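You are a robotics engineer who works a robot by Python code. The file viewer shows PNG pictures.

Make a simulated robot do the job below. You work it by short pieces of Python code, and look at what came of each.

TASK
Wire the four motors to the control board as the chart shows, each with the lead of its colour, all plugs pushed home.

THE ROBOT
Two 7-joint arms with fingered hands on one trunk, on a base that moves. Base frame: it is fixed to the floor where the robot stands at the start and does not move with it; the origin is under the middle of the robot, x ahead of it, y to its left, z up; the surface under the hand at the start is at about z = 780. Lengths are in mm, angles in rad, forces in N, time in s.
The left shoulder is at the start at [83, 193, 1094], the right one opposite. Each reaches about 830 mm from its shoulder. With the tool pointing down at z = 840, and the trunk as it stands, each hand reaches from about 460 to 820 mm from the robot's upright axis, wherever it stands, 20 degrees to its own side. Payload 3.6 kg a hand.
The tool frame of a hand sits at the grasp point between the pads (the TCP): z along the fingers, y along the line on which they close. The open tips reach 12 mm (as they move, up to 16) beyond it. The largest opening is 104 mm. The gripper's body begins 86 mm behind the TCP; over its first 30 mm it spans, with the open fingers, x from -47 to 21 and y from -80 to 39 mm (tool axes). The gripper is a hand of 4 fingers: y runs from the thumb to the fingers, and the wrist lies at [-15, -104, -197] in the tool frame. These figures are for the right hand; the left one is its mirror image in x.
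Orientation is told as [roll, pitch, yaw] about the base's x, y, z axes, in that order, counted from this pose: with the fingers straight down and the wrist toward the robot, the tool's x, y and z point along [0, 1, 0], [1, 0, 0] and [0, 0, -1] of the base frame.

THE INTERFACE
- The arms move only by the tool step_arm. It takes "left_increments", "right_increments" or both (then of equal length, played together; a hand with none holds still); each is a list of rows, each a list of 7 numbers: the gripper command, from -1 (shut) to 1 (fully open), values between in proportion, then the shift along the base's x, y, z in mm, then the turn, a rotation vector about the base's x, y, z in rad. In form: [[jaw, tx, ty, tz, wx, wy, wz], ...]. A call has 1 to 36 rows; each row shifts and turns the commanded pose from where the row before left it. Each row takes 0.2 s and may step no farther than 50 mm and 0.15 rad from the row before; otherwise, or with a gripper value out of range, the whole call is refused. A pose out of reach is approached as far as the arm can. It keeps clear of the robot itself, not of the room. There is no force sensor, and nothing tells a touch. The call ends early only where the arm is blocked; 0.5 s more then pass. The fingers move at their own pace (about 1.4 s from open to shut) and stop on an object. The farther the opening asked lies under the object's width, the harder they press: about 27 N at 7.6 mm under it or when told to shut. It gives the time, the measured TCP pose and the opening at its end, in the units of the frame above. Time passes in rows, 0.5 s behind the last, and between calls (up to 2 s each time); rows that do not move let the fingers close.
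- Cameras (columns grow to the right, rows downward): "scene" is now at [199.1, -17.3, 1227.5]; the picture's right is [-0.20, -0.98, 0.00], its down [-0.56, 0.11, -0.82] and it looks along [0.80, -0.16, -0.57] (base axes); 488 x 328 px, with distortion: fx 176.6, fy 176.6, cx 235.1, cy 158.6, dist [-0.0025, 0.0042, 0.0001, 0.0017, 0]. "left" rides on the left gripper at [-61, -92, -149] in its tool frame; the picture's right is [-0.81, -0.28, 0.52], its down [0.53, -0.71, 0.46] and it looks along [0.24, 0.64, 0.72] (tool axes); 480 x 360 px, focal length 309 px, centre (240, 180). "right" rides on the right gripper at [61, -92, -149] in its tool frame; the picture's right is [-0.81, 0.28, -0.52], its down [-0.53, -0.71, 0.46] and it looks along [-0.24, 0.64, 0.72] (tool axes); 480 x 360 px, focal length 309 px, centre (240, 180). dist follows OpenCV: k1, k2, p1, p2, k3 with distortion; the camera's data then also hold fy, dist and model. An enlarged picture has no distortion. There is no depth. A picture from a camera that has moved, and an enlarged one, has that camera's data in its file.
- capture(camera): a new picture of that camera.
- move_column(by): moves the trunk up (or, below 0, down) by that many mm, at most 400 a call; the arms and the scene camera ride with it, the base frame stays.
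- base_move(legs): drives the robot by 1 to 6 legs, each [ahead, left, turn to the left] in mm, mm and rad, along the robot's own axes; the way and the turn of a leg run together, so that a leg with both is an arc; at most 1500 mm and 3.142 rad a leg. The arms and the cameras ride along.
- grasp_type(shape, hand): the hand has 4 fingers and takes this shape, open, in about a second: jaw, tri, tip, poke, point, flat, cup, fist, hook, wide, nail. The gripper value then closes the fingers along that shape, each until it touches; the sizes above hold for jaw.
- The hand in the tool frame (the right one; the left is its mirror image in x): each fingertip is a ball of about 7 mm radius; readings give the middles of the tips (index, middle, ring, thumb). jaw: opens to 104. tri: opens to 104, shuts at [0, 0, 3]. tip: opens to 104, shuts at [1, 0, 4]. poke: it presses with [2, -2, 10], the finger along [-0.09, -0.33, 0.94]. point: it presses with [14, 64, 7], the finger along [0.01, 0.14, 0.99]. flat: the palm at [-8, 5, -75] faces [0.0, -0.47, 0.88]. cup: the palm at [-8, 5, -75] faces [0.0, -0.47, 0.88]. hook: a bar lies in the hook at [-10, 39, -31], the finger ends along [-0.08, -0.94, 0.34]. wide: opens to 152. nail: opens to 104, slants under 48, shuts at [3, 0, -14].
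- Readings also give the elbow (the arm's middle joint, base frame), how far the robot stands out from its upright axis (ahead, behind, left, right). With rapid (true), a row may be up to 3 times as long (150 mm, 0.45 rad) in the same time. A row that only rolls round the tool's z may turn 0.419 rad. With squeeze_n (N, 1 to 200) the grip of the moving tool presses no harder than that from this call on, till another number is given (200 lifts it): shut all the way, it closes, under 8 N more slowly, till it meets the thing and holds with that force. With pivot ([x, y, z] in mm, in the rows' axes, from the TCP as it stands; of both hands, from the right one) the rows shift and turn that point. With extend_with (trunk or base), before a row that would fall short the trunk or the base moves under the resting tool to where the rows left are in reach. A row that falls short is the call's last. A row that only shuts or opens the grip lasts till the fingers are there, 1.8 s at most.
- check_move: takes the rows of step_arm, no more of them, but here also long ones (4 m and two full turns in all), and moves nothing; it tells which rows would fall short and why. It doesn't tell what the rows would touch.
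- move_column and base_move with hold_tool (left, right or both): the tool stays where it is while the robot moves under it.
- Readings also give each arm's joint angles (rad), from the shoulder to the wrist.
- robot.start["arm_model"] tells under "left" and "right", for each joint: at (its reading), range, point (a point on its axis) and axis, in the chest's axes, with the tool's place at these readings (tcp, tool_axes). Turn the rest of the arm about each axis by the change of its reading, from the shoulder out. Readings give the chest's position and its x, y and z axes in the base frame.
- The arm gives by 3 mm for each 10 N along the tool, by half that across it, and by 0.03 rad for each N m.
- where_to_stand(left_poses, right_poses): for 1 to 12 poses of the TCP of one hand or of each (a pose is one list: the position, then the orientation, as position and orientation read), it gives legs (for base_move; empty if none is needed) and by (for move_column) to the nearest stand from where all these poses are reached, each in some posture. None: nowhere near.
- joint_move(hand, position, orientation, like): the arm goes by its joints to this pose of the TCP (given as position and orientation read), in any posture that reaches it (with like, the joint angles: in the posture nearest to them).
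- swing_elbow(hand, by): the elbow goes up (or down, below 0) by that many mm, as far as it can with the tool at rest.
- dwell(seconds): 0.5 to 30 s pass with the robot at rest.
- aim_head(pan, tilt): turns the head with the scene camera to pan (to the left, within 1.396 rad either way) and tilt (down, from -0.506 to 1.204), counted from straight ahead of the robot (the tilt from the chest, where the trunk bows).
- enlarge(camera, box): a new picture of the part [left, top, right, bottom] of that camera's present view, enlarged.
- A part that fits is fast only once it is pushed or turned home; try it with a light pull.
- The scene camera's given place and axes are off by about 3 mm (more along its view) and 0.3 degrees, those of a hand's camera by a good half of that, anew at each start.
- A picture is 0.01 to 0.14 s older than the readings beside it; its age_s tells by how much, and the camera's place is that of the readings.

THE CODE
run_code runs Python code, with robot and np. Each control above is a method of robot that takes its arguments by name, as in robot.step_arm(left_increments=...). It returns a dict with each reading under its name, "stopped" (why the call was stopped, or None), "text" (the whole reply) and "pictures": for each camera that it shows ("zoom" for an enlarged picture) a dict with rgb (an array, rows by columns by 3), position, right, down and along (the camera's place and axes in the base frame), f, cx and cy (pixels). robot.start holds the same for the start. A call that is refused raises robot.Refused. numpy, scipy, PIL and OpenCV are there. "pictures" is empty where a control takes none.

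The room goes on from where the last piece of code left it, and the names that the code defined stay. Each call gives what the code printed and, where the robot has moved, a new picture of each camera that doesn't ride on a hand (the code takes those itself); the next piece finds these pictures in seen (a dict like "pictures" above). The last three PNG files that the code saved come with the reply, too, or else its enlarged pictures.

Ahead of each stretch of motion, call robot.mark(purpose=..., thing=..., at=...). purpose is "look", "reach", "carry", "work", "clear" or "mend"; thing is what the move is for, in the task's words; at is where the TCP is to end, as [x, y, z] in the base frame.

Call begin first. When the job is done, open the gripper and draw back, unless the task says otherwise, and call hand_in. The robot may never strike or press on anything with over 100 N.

Request:
begin()

```text
The code runs in /workdir/runs/start0.
time_s: 0.0
left_position: [580.0, 49.8, 1059.4]
left_orientation: [0.0, -0.001, 0.002]
left_grip_width: 103.8
left_shape: jaw
left_fingertips: [[-6.2, 57.6, 3.1], [11.1, 58.6, 4.1], [26.7, 59.8, 0.7], [-0.9, -59.0, 1.8]]
left_joint angles: [1.972, 0.283, -0.77, 1.684, 0.756, -2.011, 0.876]
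left_elbow: [387.0, 259.2, 1060.3]
right_position: [381.4, -356.0, 1009.3]
right_orientation: [0.0, -0.001, 0.001]
right_grip_width: 103.7
right_shape: jaw
right_fingertips: [[6.0, 57.7, 3.2], [-11.1, 59.3, 3.6], [-27.9, 59.6, 0.4], [0.2, -59.8, 2.0]]
right_joint angles: [0.281, 1.314, 0.929, 2.346, 1.443, -1.656, 0.564]
right_elbow: [81.5, -501.3, 1036.2]
trunk travel left (down, up): [-325.0, 211.0]
robot x, y, heading: [1.2, -1.5, 0.0]
stands out: [656.0, 279.0, 332.0, 571.0]
chest position: [65.7, -1.0, 1105.5]
chest axes: [[0.8388, 0.0, -0.5444], [0.0, 1.0, 0.0], [0.5444, 0.0, 0.8388]]
head pan, tilt: [-0.197, 0.609]
at 0 s; pictures: scene
```

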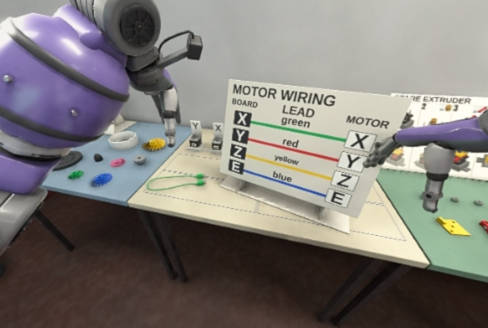

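```python
from PIL import Image
import os
print(os.getcwd())
print(robot.start.keys())
print(robot.start['arm_model'])
def save(p,name,scale=1):
    im=Image.fromarray(p['rgb'])
    if scale!=1: im=im.resize((im.width*scale,im.height*scale),Image.LANCZOS)
    im.save(name)
r=robot.enlarge(camera='scene',box=[120,60,420,260])
print(r['text'])
save(r['pictures']['zoom'],'z.png')
print({k:v for k,v in r['pictures']['zoom'].items() if k!='rgb'}, r['pictures']['zoom']['rgb'].shape)
r=robot.capture(camera='left'); save(r['pictures']['left'],'l.png',2)
r=robot.capture(camera='right'); save(r['pictures']['right'],'r.png',2)
```

```text
/workdir/runs/start0
dict_keys(['stopped', 'text', 'time_s', 'left_position', 'left_orientation', 'left_grip_width', 'left_shape', 'left_fingertips', 'left_joint angles', 'left_elbow', 'right_position', 'right_orientation', 'right_grip_width', 'right_shape', 'right_fingertips', 'right_joint angles', 'right_elbow', 'trunk travel left (down, up)', 'robot x, y, heading', 'stands out', 'chest position', 'chest axes', 'head pan, tilt', 'pictures', 'arm_model'])
{'left': {'at': [1.9724, 0.28257, -0.76934, 1.68337, 0.75625, -2.0101, 0.87581], 'range': [[-1.15192, 2.96706], [-0.40143, 2.56563], [-2.56563, 2.56563], [0.03491, 2.51327], [-2.86234, 2.86234], [-2.00713, 2.00713], [-3.00197, 3.00197]], 'point': [[20.0, 124.6, 0.0], [20.0, 192.6, 0.0], [102.7, 218.7, 35.1], [292.8, 260.1, 138.6], [299.6, 201.9, 215.5], [260.2, 65.8, 350.7], [311.9, 65.8, 331.8]], 'axis': [[0.0, -1.0, 0.0], [-0.3909, 0.0, 0.9205], [-0.884, -0.2788, -0.3754], [0.4562, -0.6899, -0.562], [0.201, 0.6952, -0.6902], [-0.2629, -0.6404, -0.7216], [-0.9396, -0.0001, 0.3424]], 'slides': [False, False, False, False, False, False, False], 'tcp': [455.2, 50.8, 242.0], 'tool_axes': [[-0.0001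, 1.0, 0.0001], [0.8389, 0.0001, 0.5443], [0.5443, 0.0001, -0.8389]]}, 'right': {'at': [0.28135, 1.31388, 0.92782, 2.34625, 1.44339, -1.65579, 0.56304], 'range': [[-1.15192, 2.96706], [-0.40143, 2.56563], [-2.56563, 2.56563], [0.03491, 2.51327], [-2.86234, 2.86234], [-2.00713, 2.00713], [-3.00197, 3.00197]], 'point': [[20.0, -124.6, 0.0], [20.0, -192.6, 0.0], [26.6, -283.1, -22.8], [52.5, -500.3, -49.6], [80.6, -475.6, 39.5], [121.4, -371.4, 200.3], [173.1, -371.4, 181.4]], 'axis': [[0.0, -1.0, 0.0], [-0.9607, 0.0, -0.2777], [0.0706, -0.9672, -0.2441], [-0.9298, -0.1523, 0.3349], [0.2085, 0.5318, 0.8208], [0.1826, -0.8456, 0.5016], [0.9396, 0.0, -0.3422]], 'slides': [False, False, False, False, False, False, False], 'tcp': [316.4, -356.4, 91.7], 'tool_axes': [[0.0, 1.0, -0.0001], [0.8388, 0.0, 0.5445], [0.5445, -0.0001, -0.8388]]}}
1.63 times; it has an f, cx and cy of its own
{'position': array([ 199.1,  -17.3, 1227.5]), 'right': array([-0.1962, -0.9806,  0.    ]), 'down': array([-0.5606,  0.1122, -0.8205]), 'along': array([ 0.8045, -0.161 , -0.5717]), 'f': 288.1, 'cx': 188.4, 'cy': 161.4, 'age_s': 0.042} (327, 488, 3)
at 0 s; pictures: z.png, l.png, r.png
```

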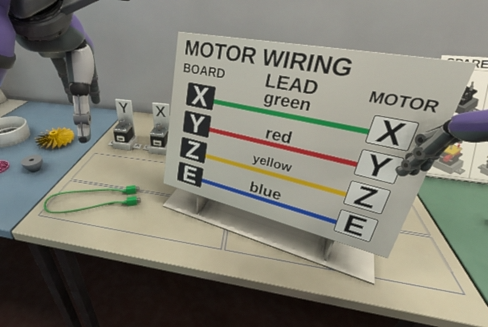

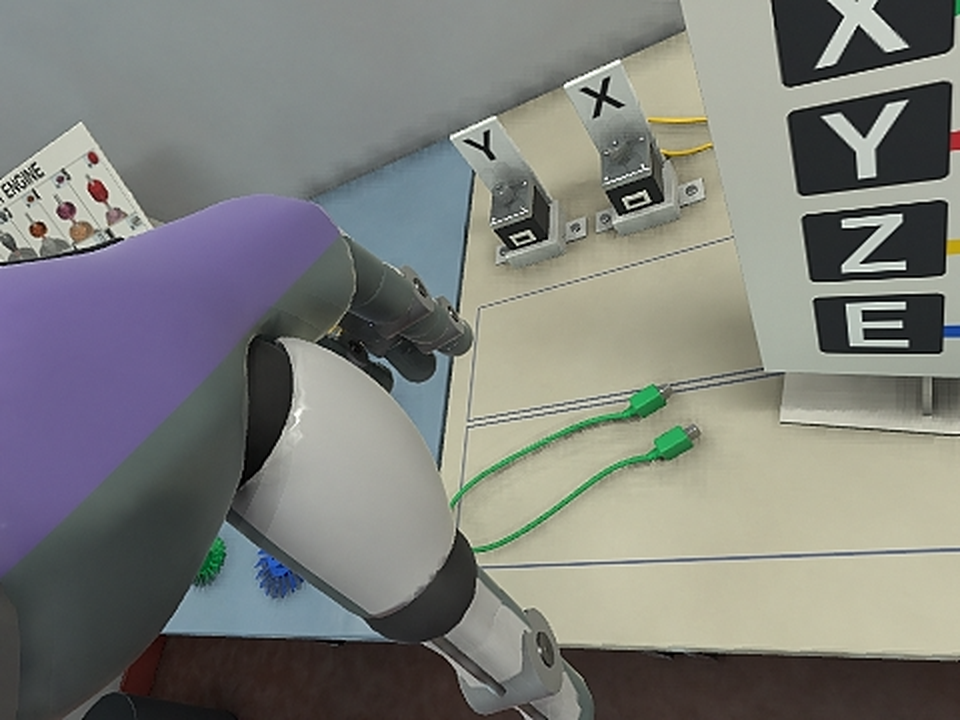

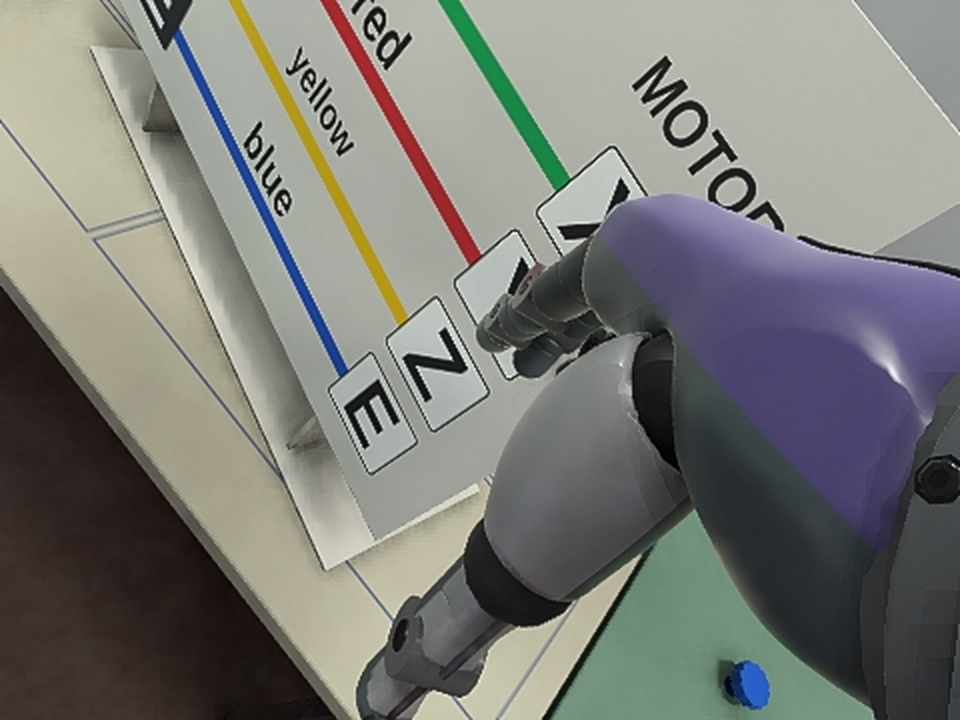

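```python
import cv2
np.set_printoptions(precision=1,suppress=True,linewidth=150)
def ray(p,u,v):
    fx=p['f']; fy=p.get('fy',fx)
    if p.get('dist') is not None and np.any(np.array(p['dist'])!=0):
        K=np.array([[fx,0,p['cx']],[0,fy,p['cy']],[0,0,1.]])
        x,y=cv2.undistortPoints(np.array([[[u,v]]],float),K,np.array(p['dist'],float))[0,0]
    else:
        x=(u-p['cx'])/fx; y=(v-p['cy'])/fy
    d=x*np.array(p['right'])+y*np.array(p['down'])+np.array(p['along'])
    return np.array(p['position'],float),d/np.linalg.norm(d)
def onz(p,u,v,z=780):
    o,d=ray(p,u,v); return o+d*(z-o[2])/d[2]
def proj(p,P):
    q=np.array(P,float)-np.array(p['position'])
    x=q@np.array(p['right']);y=q@np.array(p['down']);z=q@np.array(p['along'])
    return np.stack([p['cx']+p['f']*x/z,p['cy']+p.get('fy',p['f'])*y/z],-1)
def tri(*obs):
    A=np.zeros((3,3));b=np.zeros(3);rs=[]
    for p,u,v in obs:
        o,d=ray(p,u,v);M=np.eye(3)-np.outer(d,d);A+=M;b+=M@o;rs.append((o,M))
    P=np.linalg.solve(A,b)
    return P,[round(float(np.linalg.norm(M@(P-o))),1) for o,M in rs]
S0=robot.start['pictures']['scene']
print({k:v for k,v in S0.items() if k!='rgb'})
L0=robot.capture(camera='left')['pictures']['left'];R0=robot.capture(camera='right')['pictures']['right']
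print({k:v for k,v in L0.items() if k!='rgb'})
for n,uv in dict(fl=(128,205),fr=(428,267),cb_l=(221,186),cb_r=(349,234),gp1=(201,176),gp2=(201,183),Y=(195,149),X=(217,152),loop=(147,184)).items():
    print(n,onz(S0,*uv))
for n,uv in dict(gp1=(648,400),gp2=(675,442),Y=(530,262),X=(645,228),cb_l=(781,421),e1=(170,636),e2=(950,657),back=(480,130),back2=(680,35)).items():
    print(n,onz(L0,uv[0]/2,uv[1]/2))
save(S0,'s.png',3)
r=robot.enlarge(camera='scene',box=[140,105,240,205]);save(r['pictures']['zoom'],'z.png',2)
r=robot.enlarge(camera='left',box=[215,15,375,145]);save(r['pictures']['zoom'],'z2.png',2)
```

```text
{'position': array([ 199.1,  -17.3, 1227.5]), 'right': array([-0.2, -1. ,  0. ]), 'down': array([-0.6,  0.1, -0.8]), 'along': array([ 0.8, -0.2, -0.6]), 'f': 176.6, 'cx': 235.1, 'cy': 158.6, 'fy': 176.6, 'dist': array([-0.,  0.,  0.,  0.,  0.]), 'model': 'radial', 'age_s': 0.042}
{'position': array([ 488.3,  -11.1, 1208.9]), 'right': array([-0.3, -0.8, -0.5]), 'down': array([-0.7,  0.5, -0.5]), 'along': array([ 0.6,  0.2, -0.7]), 'f': 308.8, 'cx': 240.0, 'cy': 180.0, 'age_s': 0.039}
fl [640.1 247.1 780. ]
fr [ 304.5 -498.5  780. ]
cb_l [668.5 -59.1 780. ]
cb_r [ 412.7 -378.4  780. ]
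gp1 [738.9   9.9 780. ]
gp2 [698.7  11.5 780. ]
Y [945.9  30.1 780. ]
X [898.5 -70.8 780. ]
loop [732.2 207.  780. ]
gp1 [738.2  15.3 780. ]
gp2 [696.8  14.1 780. ]
Y [941.   45.4 780. ]
X [892.5 -60.8 780. ]
cb_l [672.2 -53.7 780. ]
e1 [783.6 554.9 780. ]
e2 [517.2 -49.8 780. ]
back [1188.9   22.7  780. ]
back2 [1098.9 -208.6  780. ]
at 0 s; pictures: s.png, z.png, z2.png
```

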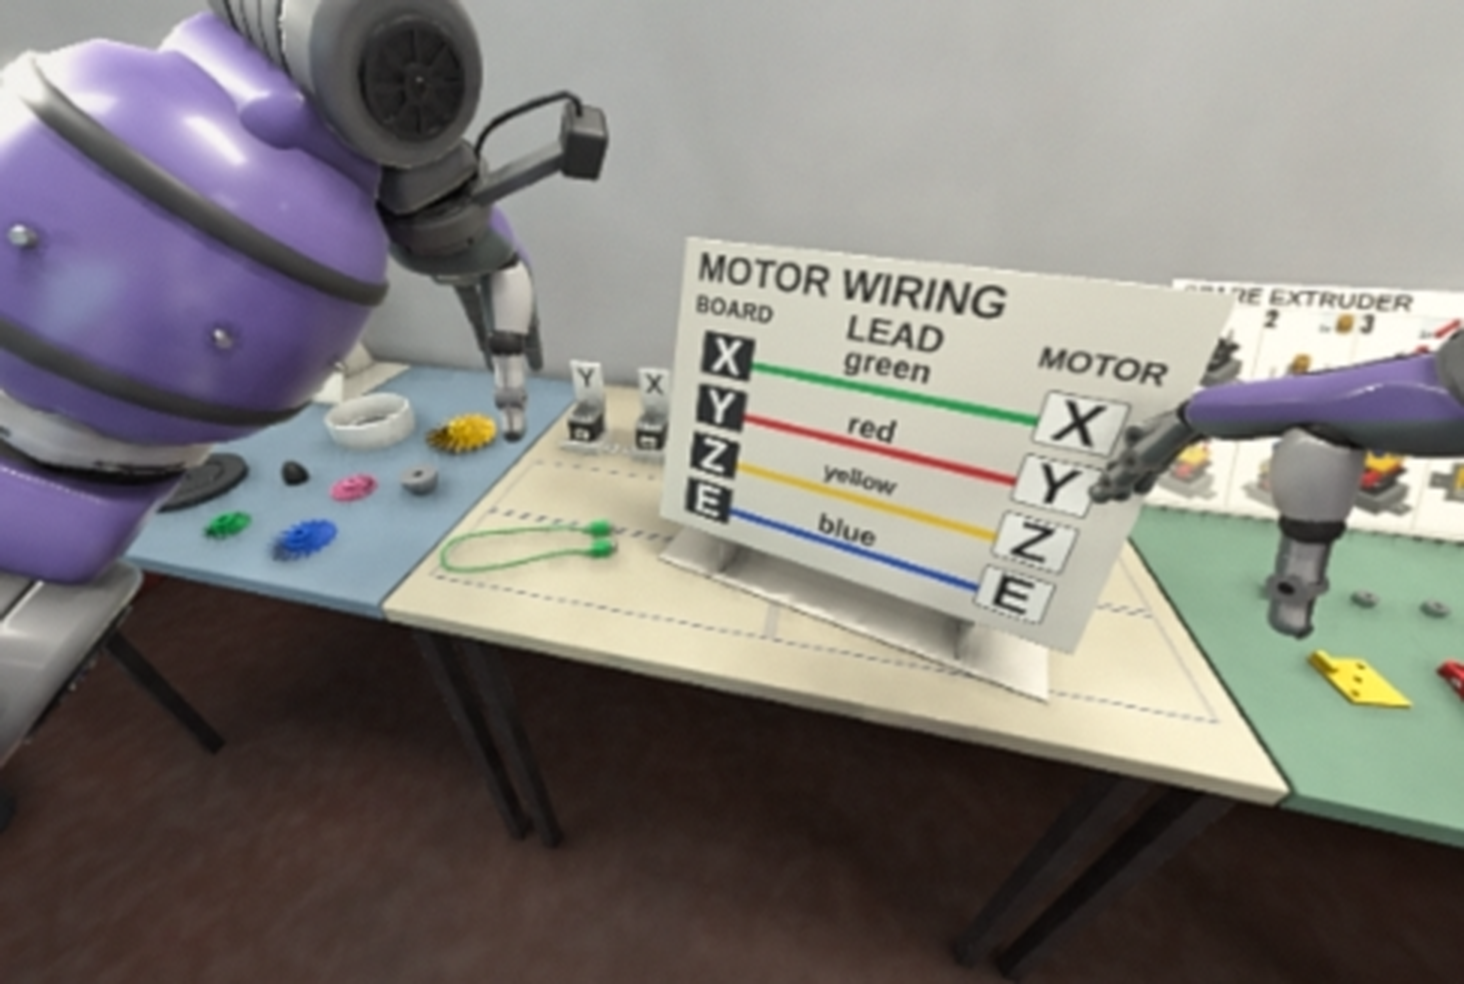

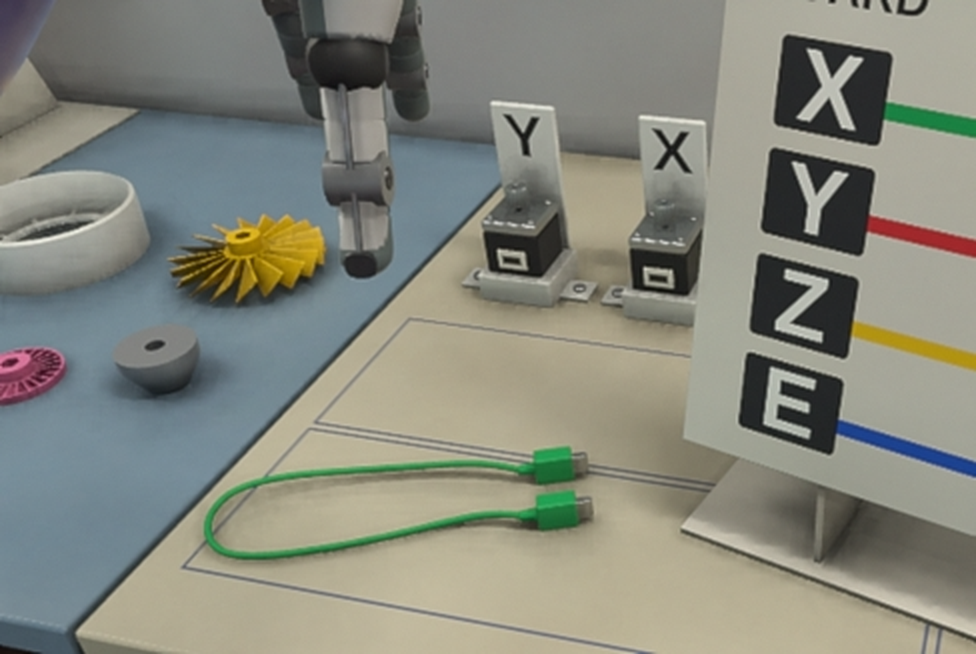

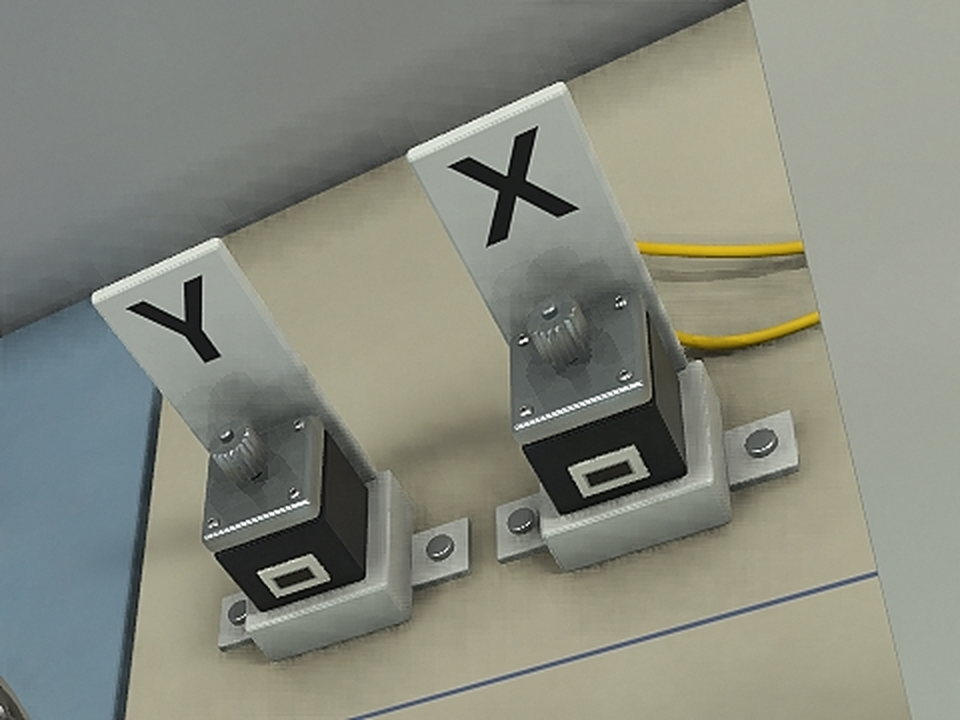

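```python
BL,e=tri((S0,660/3,515/3),(L0,764/2,371/2));print(BL,e)
BR,e=tri((S0,1070/3,655/3),(R0,375/2,540/2));print(BR,e)
print(onz(R0,328/2,570/2),onz(R0,91/2,46/2),onz(R0,480/2,490/2))
print(tri((S0,1048/3,700/3),(R0,328/2,570/2)))
print(tri((S0,660/3,558/3),(R0,91/2,46/2),(L0,781/2,421/2)))
# X label of motor column
print(tri((S0,1046/3,392/3),(R0,537/2,215/2)))
w=(BR-BL);w/=np.linalg.norm(w)
# top corners: perpendicular to the bottom edge
for P,uv in ((BL,(686/3,238/3)),(BR,(1237/3,294/3))):
    o,d=ray(S0,*uv); t=((P-o)@w)/(d@w); print(o+t*d)
r=robot.enlarge(camera='scene',box=[340,70,488,260]);save(r['pictures']['zoom'],'z.png',2)
```

```text
[682.  -59.  835.7] [0.9, 0.9]
[ 422.9 -385.9  834.5] [1.0, 1.0]
[ 416.1 -380.9  780. ] [676.3 -47.3 780. ] [ 518.6 -460.5  780. ]
(array([ 415.5, -381.2,  779.3]), [0.8, 0.8])
(array([668. , -53.5, 785.7]), [3.7, 2.3, 1.7])
(array([ 494.6, -339.5, 1039. ]), [15.9, 15.9])
[ 740.7 -106.6 1124. ]
[ 483.2 -434.7 1124. ]
at 0 s; pictures: z.png
```

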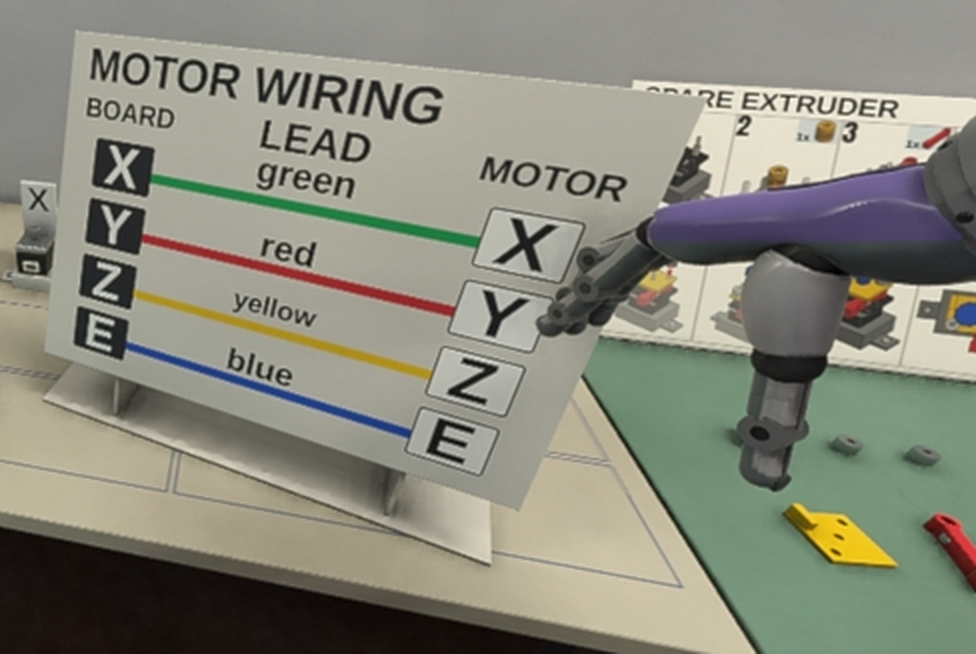

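```python
robot.mark(purpose='look',thing='control board and leads behind the chart',at=[580,50,1270])
r=robot.move_column(by=210)
print(r['text'])
L1=robot.capture(camera='left')['pictures']['left'];R1=robot.capture(camera='right')['pictures']['right']
S1=robot.capture(camera='scene')['pictures']['scene']
print(S1['position'],S1['along'])
save(S1,'s.png',3);save(L1,'l.png',2);save(R1,'r.png',2)
```

```text
time_s: 3.1
left_position: [580.1, 50.7, 1265.9]
left_orientation: [0.003, 0.008, -0.002]
left_grip_width: 103.8
left_shape: jaw
left_fingertips: [[-6.2, 57.6, 3.1], [11.1, 58.6, 4.1], [26.7, 59.8, 0.7], [-0.9, -59.0, 1.8]]
left_joint angles: [1.518, 0.136, -0.668, 1.3, 0.548, -1.841, 0.611]
left_elbow: [314.4, 215.7, 1282.1]
right_position: [382.8, -357.3, 1216.9]
right_orientation: [0.001, 0.011, 0.001]
right_grip_width: 103.8
right_shape: jaw
right_fingertips: [[6.0, 57.7, 3.2], [-11.1, 59.3, 3.6], [-27.9, 59.6, 0.4], [0.2, -59.8, 2.0]]
right_joint angles: [0.244, 1.672, 0.183, 2.124, 1.466, -1.237, 0.606]
right_elbow: [28.7, -500.7, 1349.5]
trunk travel left (down, up): [-535.0, 1.0]
robot x, y, heading: [1.2, -1.5, 0.0]
stands out: [657.0, 260.0, 291.0, 571.0]
chest position: [-15.8, 0.3, 1314.2]
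chest axes: [[0.992, 0.0001, -0.1266], [-0.0001, 1.0, 0.0001], [0.1266, -0.0001, 0.992]]
head pan, tilt: [-0.197, 0.609]
[  90.7  -17.5 1451.7] [ 0.8 -0.2 -0.6]
at 3 s; pictures: scene, s.png, l.png, r.png
```

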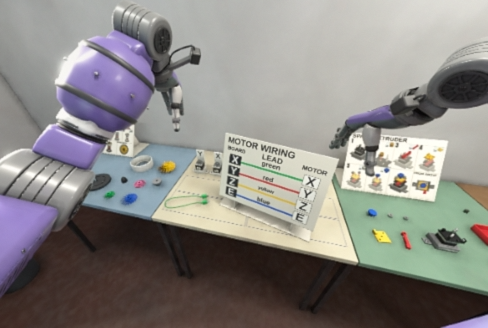

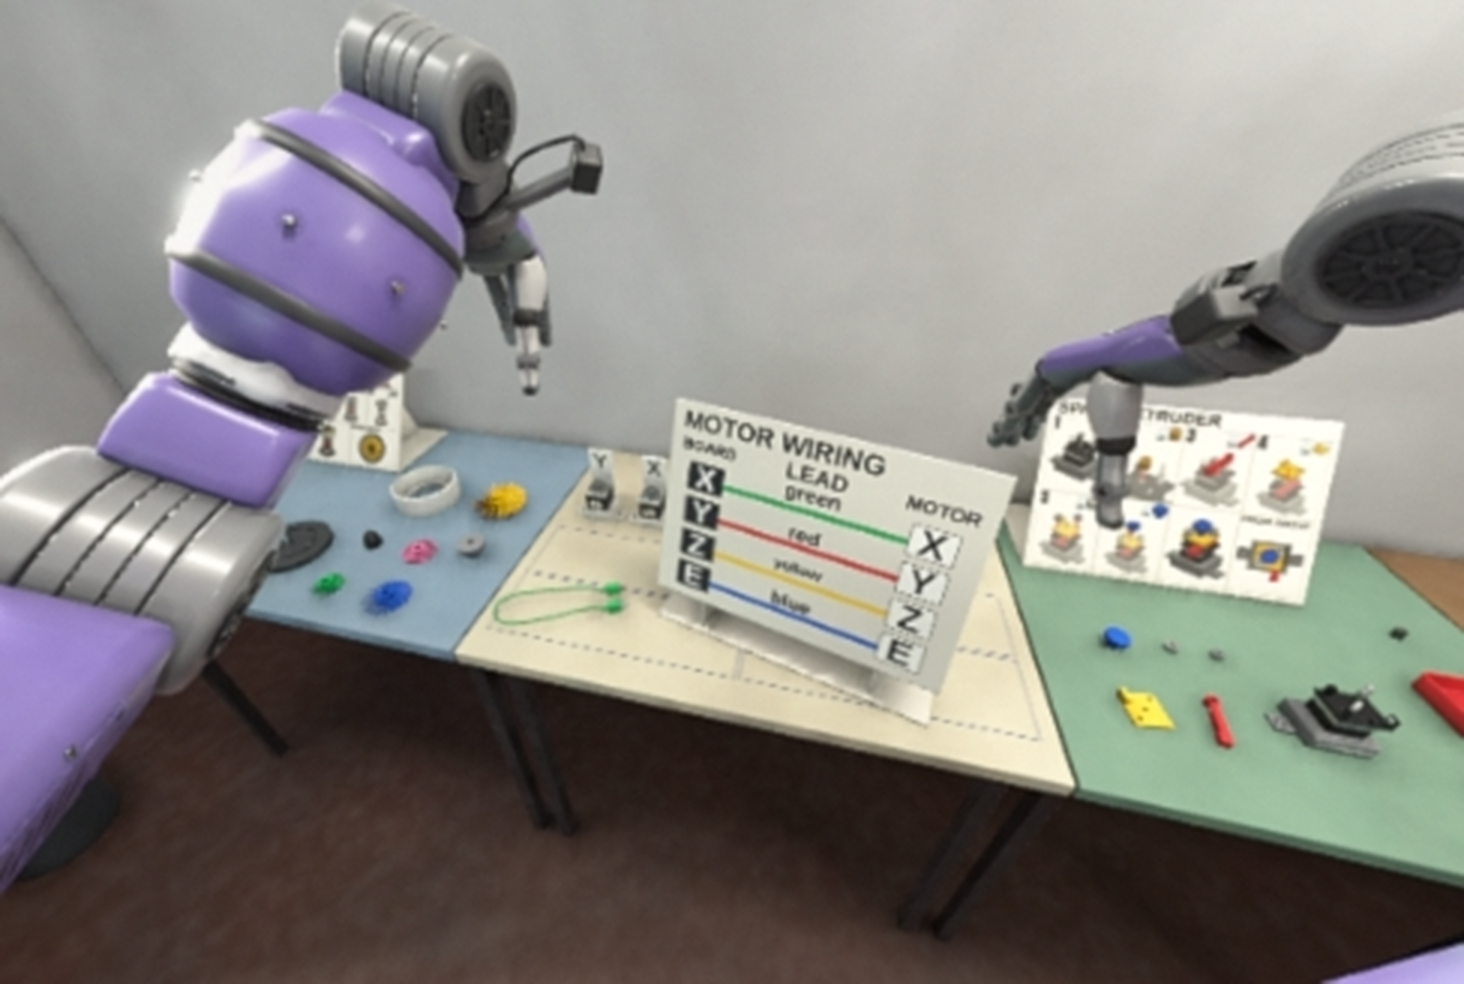

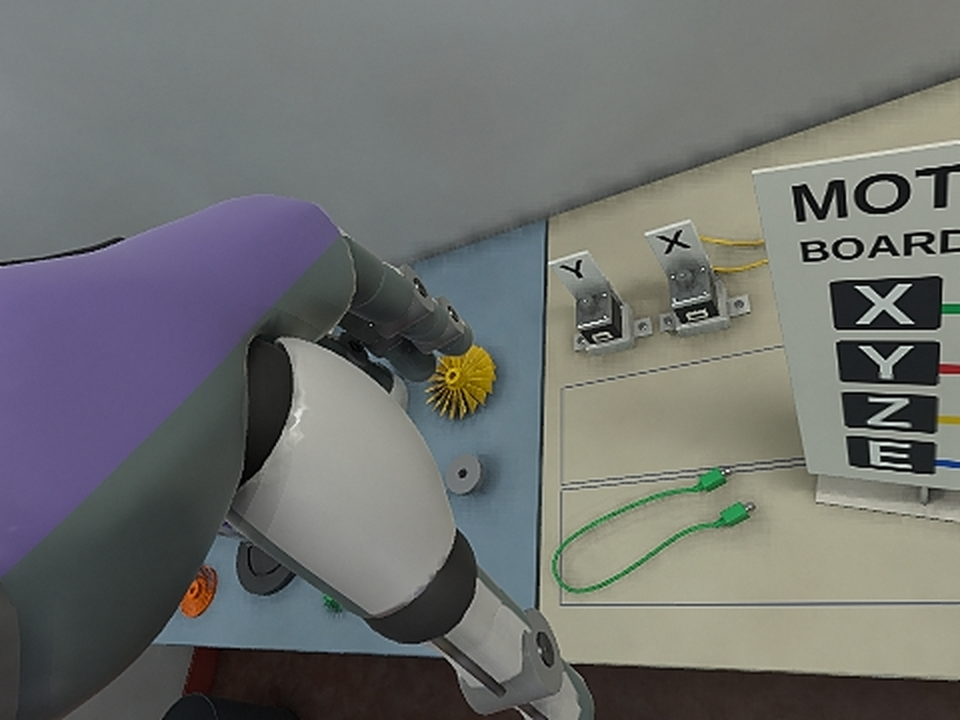

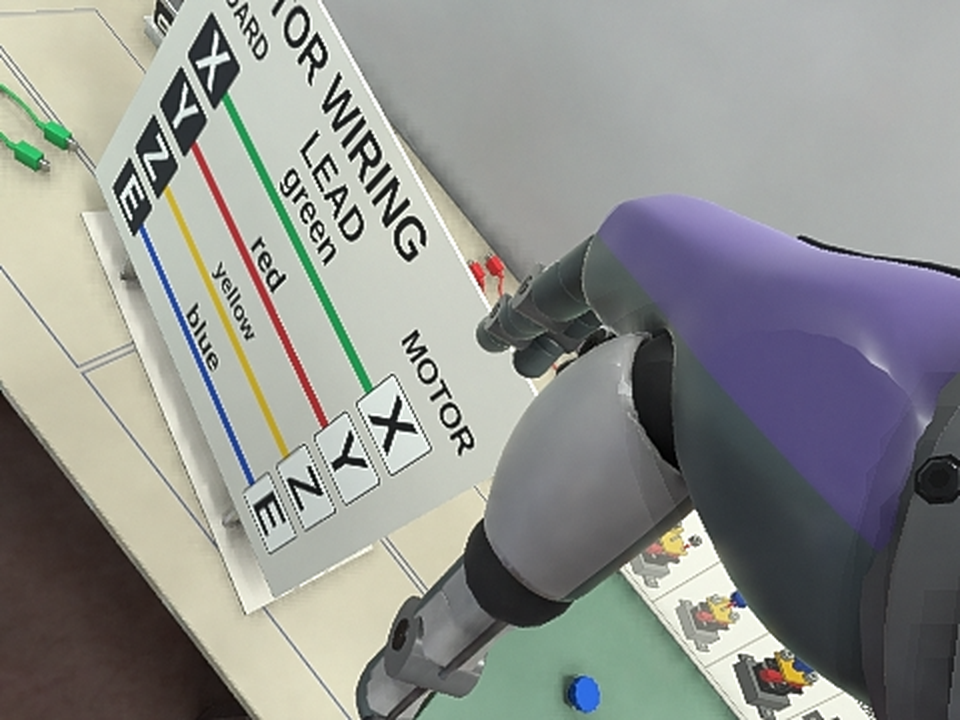

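```python
for n,uv in dict(fl=(538,657),f2=(950,679),bl=(549,217),b2=(955,78),l1=(561,604),l2=(955,603),l3=(563,387),l4=(780,347)).items():
    print(n,onz(L1,uv[0]/2,uv[1]/2))
print('red',onz(R1,495/2,266/2,786),onz(R1,476/2,272/2,786))
a=onz(S1,457/3,656/3);b=onz(S1,1073/3,785/3);print(a,b,np.arctan2(*(a-b)[[0,1]]))
TH=-0.424
U=np.array([np.cos(TH),np.sin(TH),0]);V=np.array([-np.sin(TH),np.cos(TH),0]);Z=np.array([0,0,1.])
O=np.array([640,247,0.])
def T(P):
    q=np.array(P,float)-O; return np.stack([q@U,q@V,q@Z],-1)
def B(p): 
    p=np.array(p,float); return O+p[...,0:1]*U+p[...,1:2]*V+p[...,2:3]*Z
tgt=B([-340,-400,0]);print(tgt)
robot.mark(purpose='look',thing='control board and leads behind the chart',at=list(B([240,-350,1266])))
r=robot.base_move(legs=[[float(tgt[0]-1.2),float(tgt[1]+1.5),TH]])
print(r['text'])
L2=robot.capture(camera='left')['pictures']['left'];R2=robot.capture(camera='right')['pictures']['right']
S2=robot.capture(camera='scene')['pictures']['scene']
save(S2,'s.png',3);save(L2,'l.png',2);save(R2,'r.png',2)
```

```text
fl [663.  263.9 780. ]
f2 [516.9 -54.2 780. ]
bl [1213.5   18.6  780. ]
b2 [1010.1 -440.2  780. ]
l1 [699.8 219.5 780. ]
l2 [559.9 -91.4 780. ]
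l3 [935.3 114.5 780. ]
l4 [ 831.1 -114.6  780. ]
red [ 965.3 -457.9  786. ] [ 931.6 -436.   786. ]
[646.3 249.4 780. ] [ 309.6 -511.9  780. ] 0.4164400293590155
[165.5  22.3   0. ]
time_s: 5.4
left_position: [715.6, -198.7, 1271.3]
left_orientation: [0.0, -0.001, -0.419]
left_grip_width: 103.8
left_shape: jaw
left_fingertips: [[-6.2, 57.6, 3.1], [11.1, 58.6, 4.1], [26.7, 59.8, 0.7], [-0.9, -59.0, 1.8]]
left_joint angles: [1.518, 0.138, -0.667, 1.306, 0.546, -1.841, 0.613]
left_elbow: [540.6, 60.7, 1281.0]
right_position: [369.4, -489.5, 1220.2]
right_orientation: [-0.001, 0.001, -0.416]
right_grip_width: 103.8
right_shape: jaw
right_fingertips: [[6.0, 57.7, 3.2], [-11.1, 59.3, 3.6], [-27.9, 59.6, 0.4], [0.2, -59.8, 2.0]]
right_joint angles: [0.246, 1.669, 0.183, 2.128, 1.461, -1.237, 0.607]
right_elbow: [-10.9, -483.3, 1351.1]
trunk travel left (down, up): [-535.0, 1.0]
robot x, y, heading: [167.8, -12.6, -0.409]
stands out: [655.0, 260.0, 291.0, 571.0]
chest position: [150.7, -3.4, 1314.1]
chest axes: [[0.9076, -0.4013, -0.1235], [0.4044, 0.9146, 0.0], [0.1129, -0.05, 0.9924]]
head pan, tilt: [-0.197, 0.609]
at 5 s; pictures: scene, s.png, l.png, r.png
```

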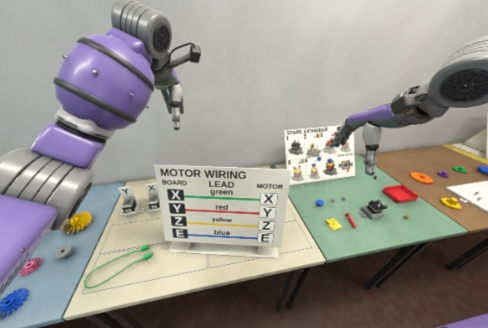

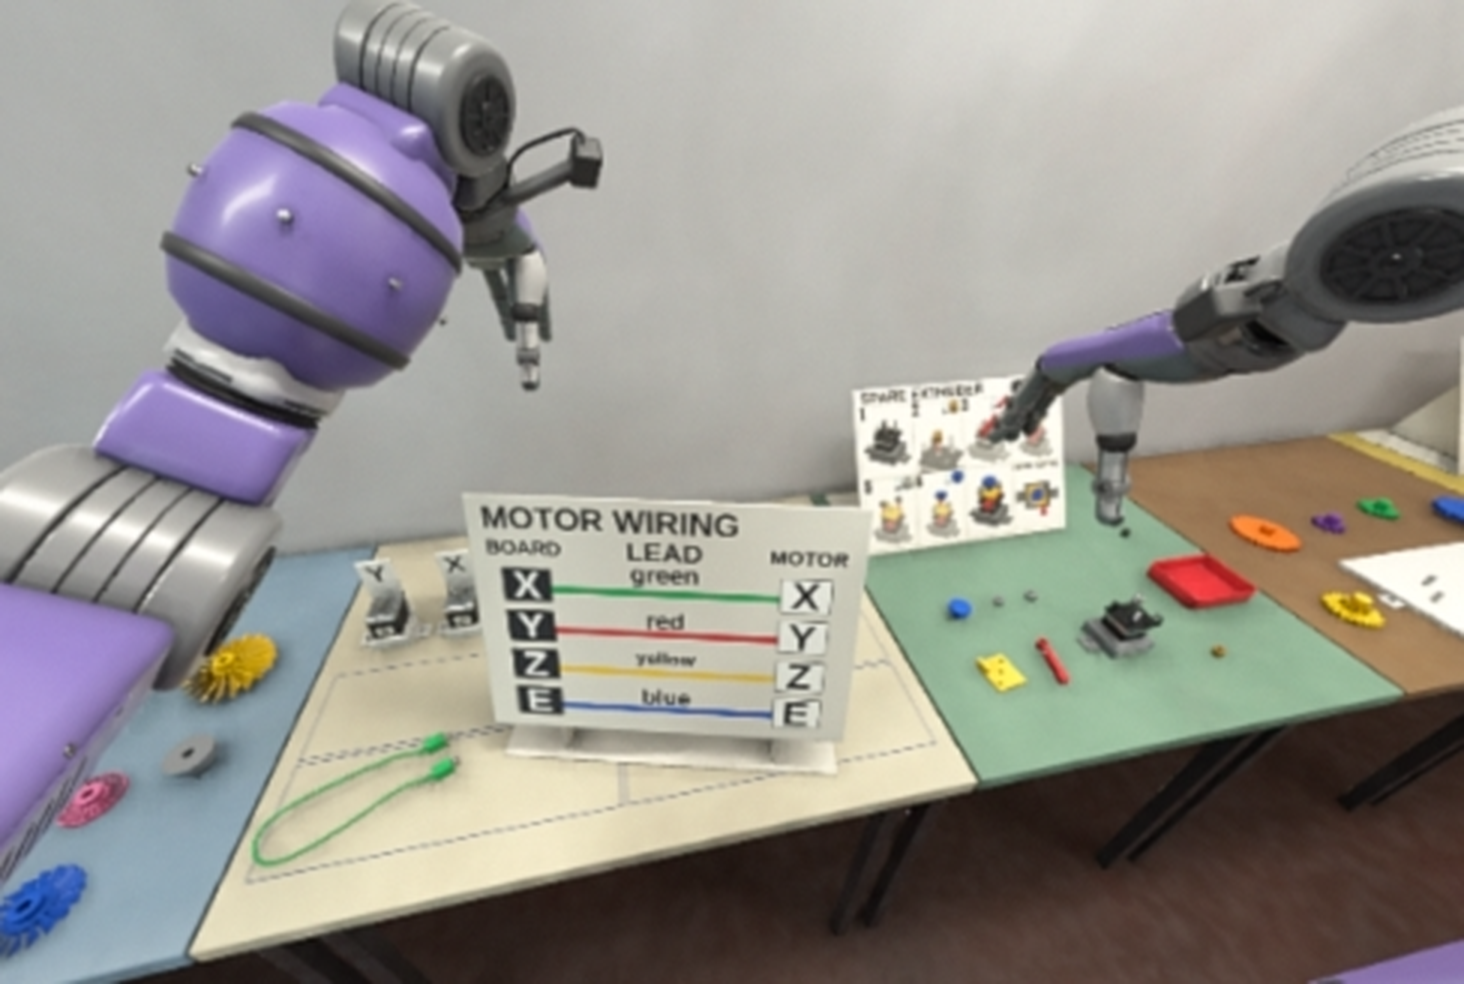

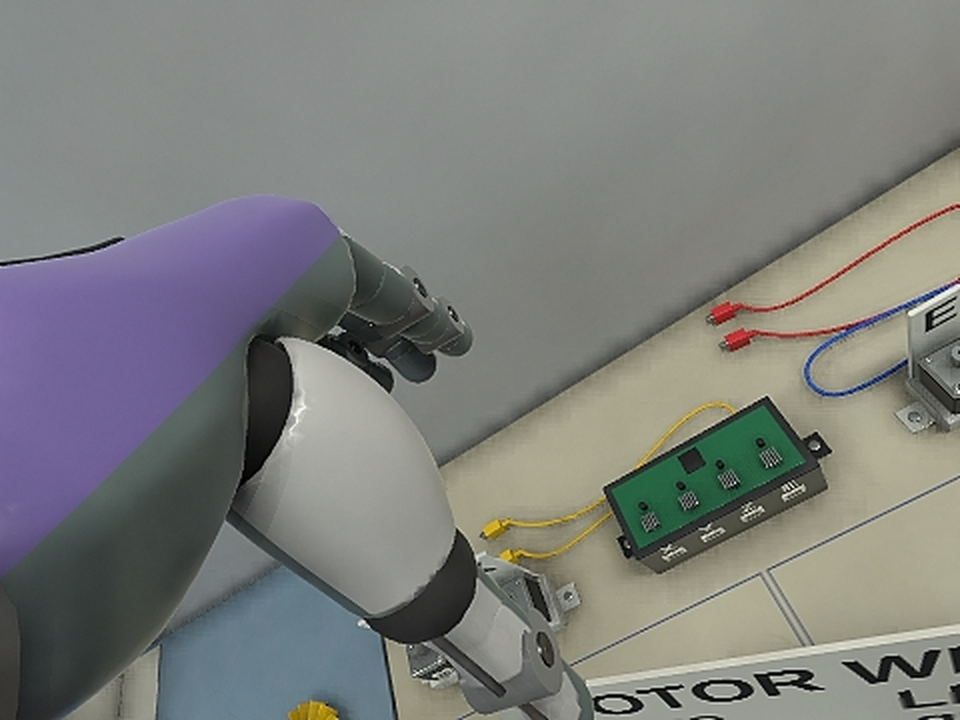

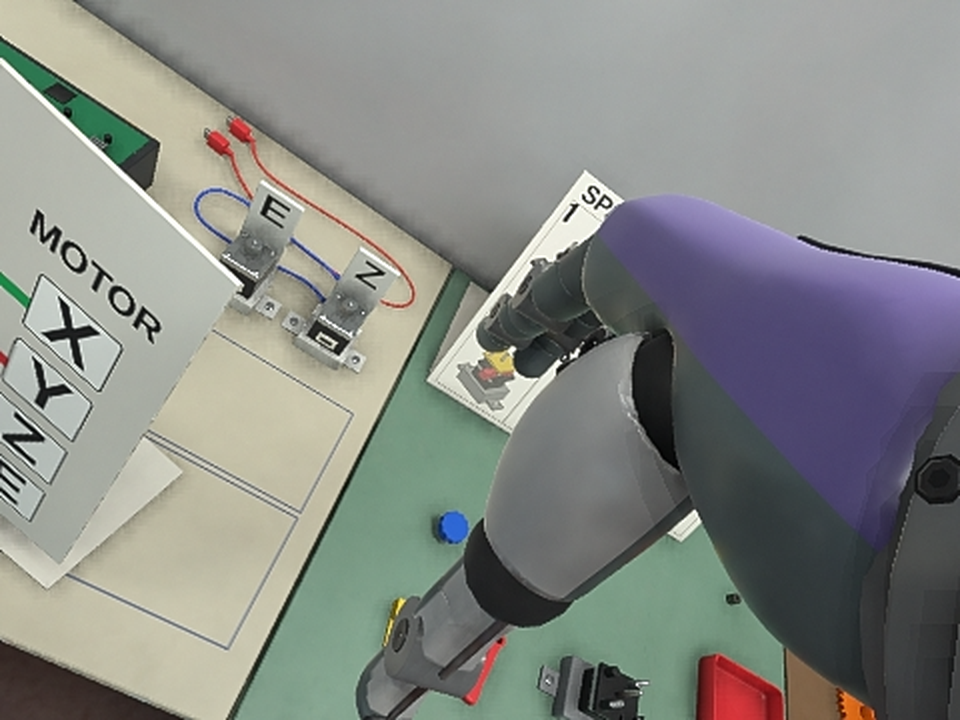

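```python
def zoom(cam,box,name=None,scale=2):
    p=robot.enlarge(camera=cam,box=[int(b) for b in box])['pictures']['zoom']
    if name: save(p,name,scale)
    return p
Za=zoom('left',[290,180,430,295],'a.png')
Zb=zoom('left',[330,80,480,220],'b.png')
Zc=zoom('right',[80,50,240,195],'c.png')
for p in (Za,Zb,Zc): print(p['rgb'].shape)
```

```text
(360, 480, 3)
(360, 480, 3)
(360, 480, 3)
at 5 s; pictures: a.png, b.png, c.png
```

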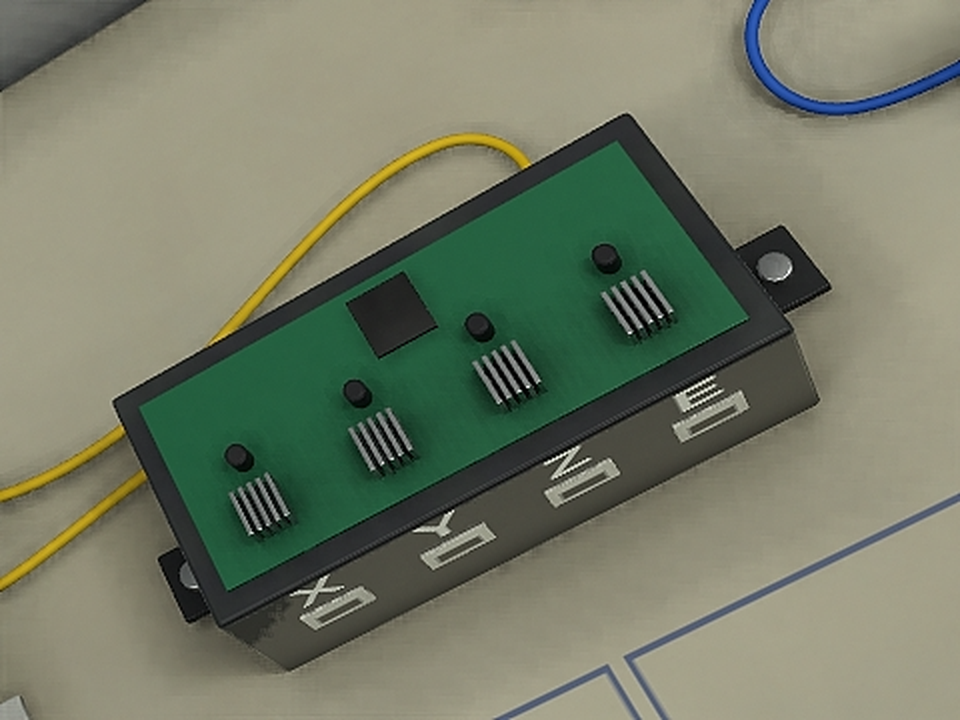

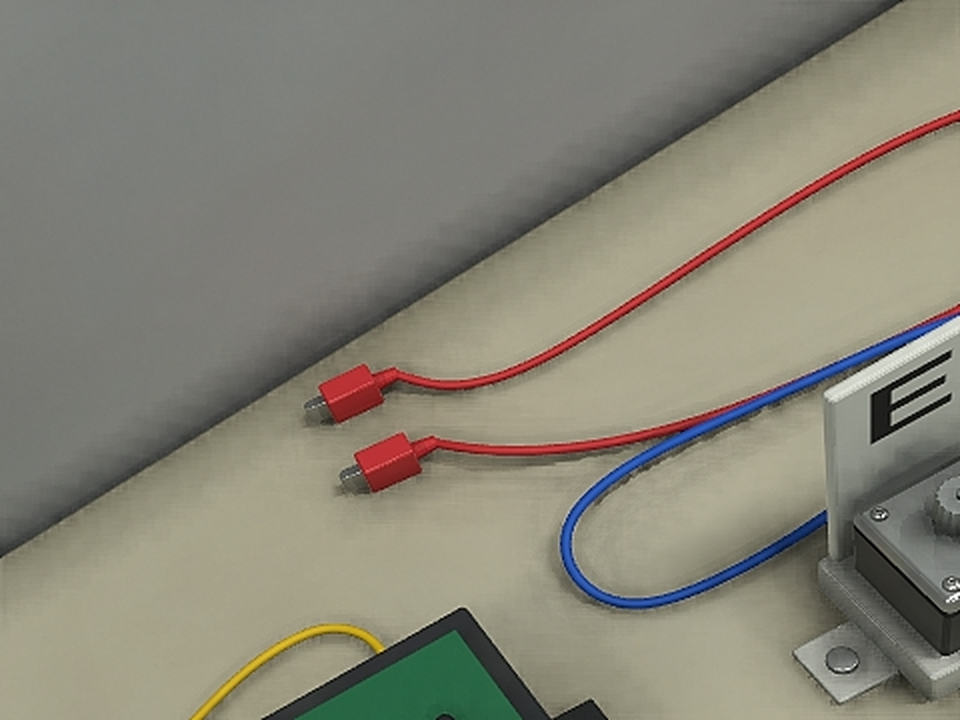

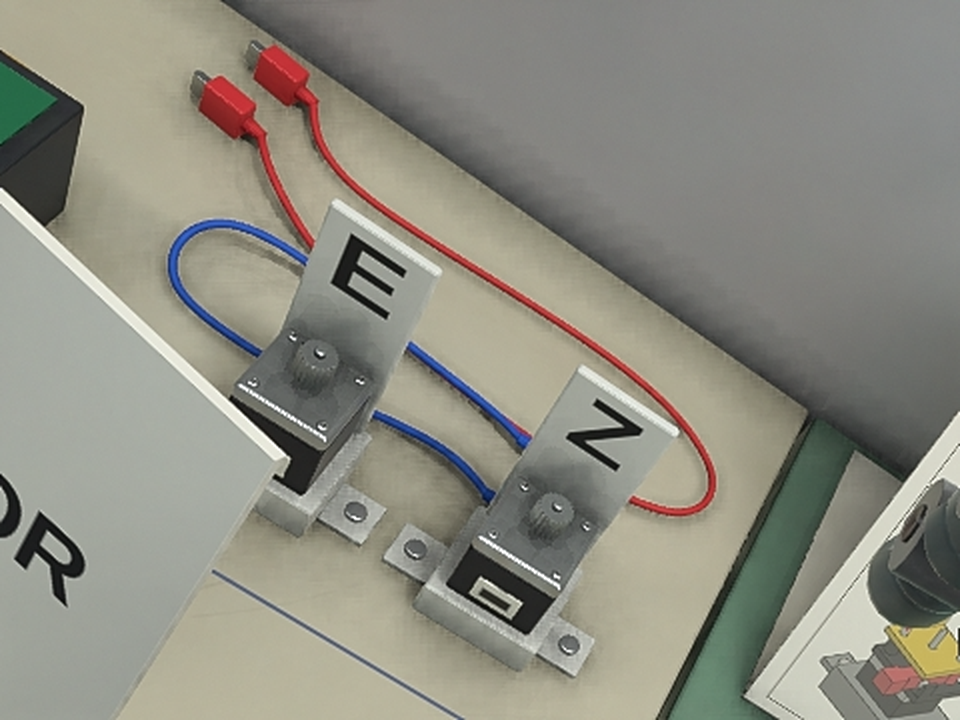

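```python
from PIL import ImageDraw
def ortho(p,ur,vr,z=780,s=1.5,grid=50,name=None):
    us=np.arange(ur[1],ur[0],-1/s); vs=np.arange(vr[1],vr[0],-1/s)
    VV,UU=np.meshgrid(vs,us)
    P=B(np.stack([UU,VV,np.full_like(UU,z)],-1))
    uv=proj(p,P).astype(np.float32)
    im=cv2.remap(p['rgb'],uv[...,0].copy(),uv[...,1].copy(),cv2.INTER_CUBIC)
    im=Image.fromarray(im);d=ImageDraw.Draw(im)
    if grid:
        for u in np.arange(np.ceil(ur[0]/grid)*grid,ur[1],grid):
            y=(ur[1]-u)*s; d.text((2,y-5),str(int(u)),fill=(255,0,255))
            for v in np.arange(np.ceil(vr[0]/grid)*grid,vr[1],grid):
                x=(vr[1]-v)*s; d.line([x-3,y,x+3,y],fill=(255,0,255));d.line([x,y-3,x,y+3],fill=(255,0,255))
        for v in np.arange(np.ceil(vr[0]/grid)*grid,vr[1],grid):
            d.text(((vr[1]-v)*s-10,2),str(int(v)),fill=(255,0,255))
    if name: im.save(name)
    return im
ortho(L2,(-20,680),(-900,60),s=1.3,name='a.png')
ortho(R2,(-20,680),(-1000,-40),s=1.3,name='b.png')
ortho(L1,(-20,680),(-700,260),s=1.3,name='c.png')
```

```text
at 5 s; pictures: a.png, b.png, c.png
```

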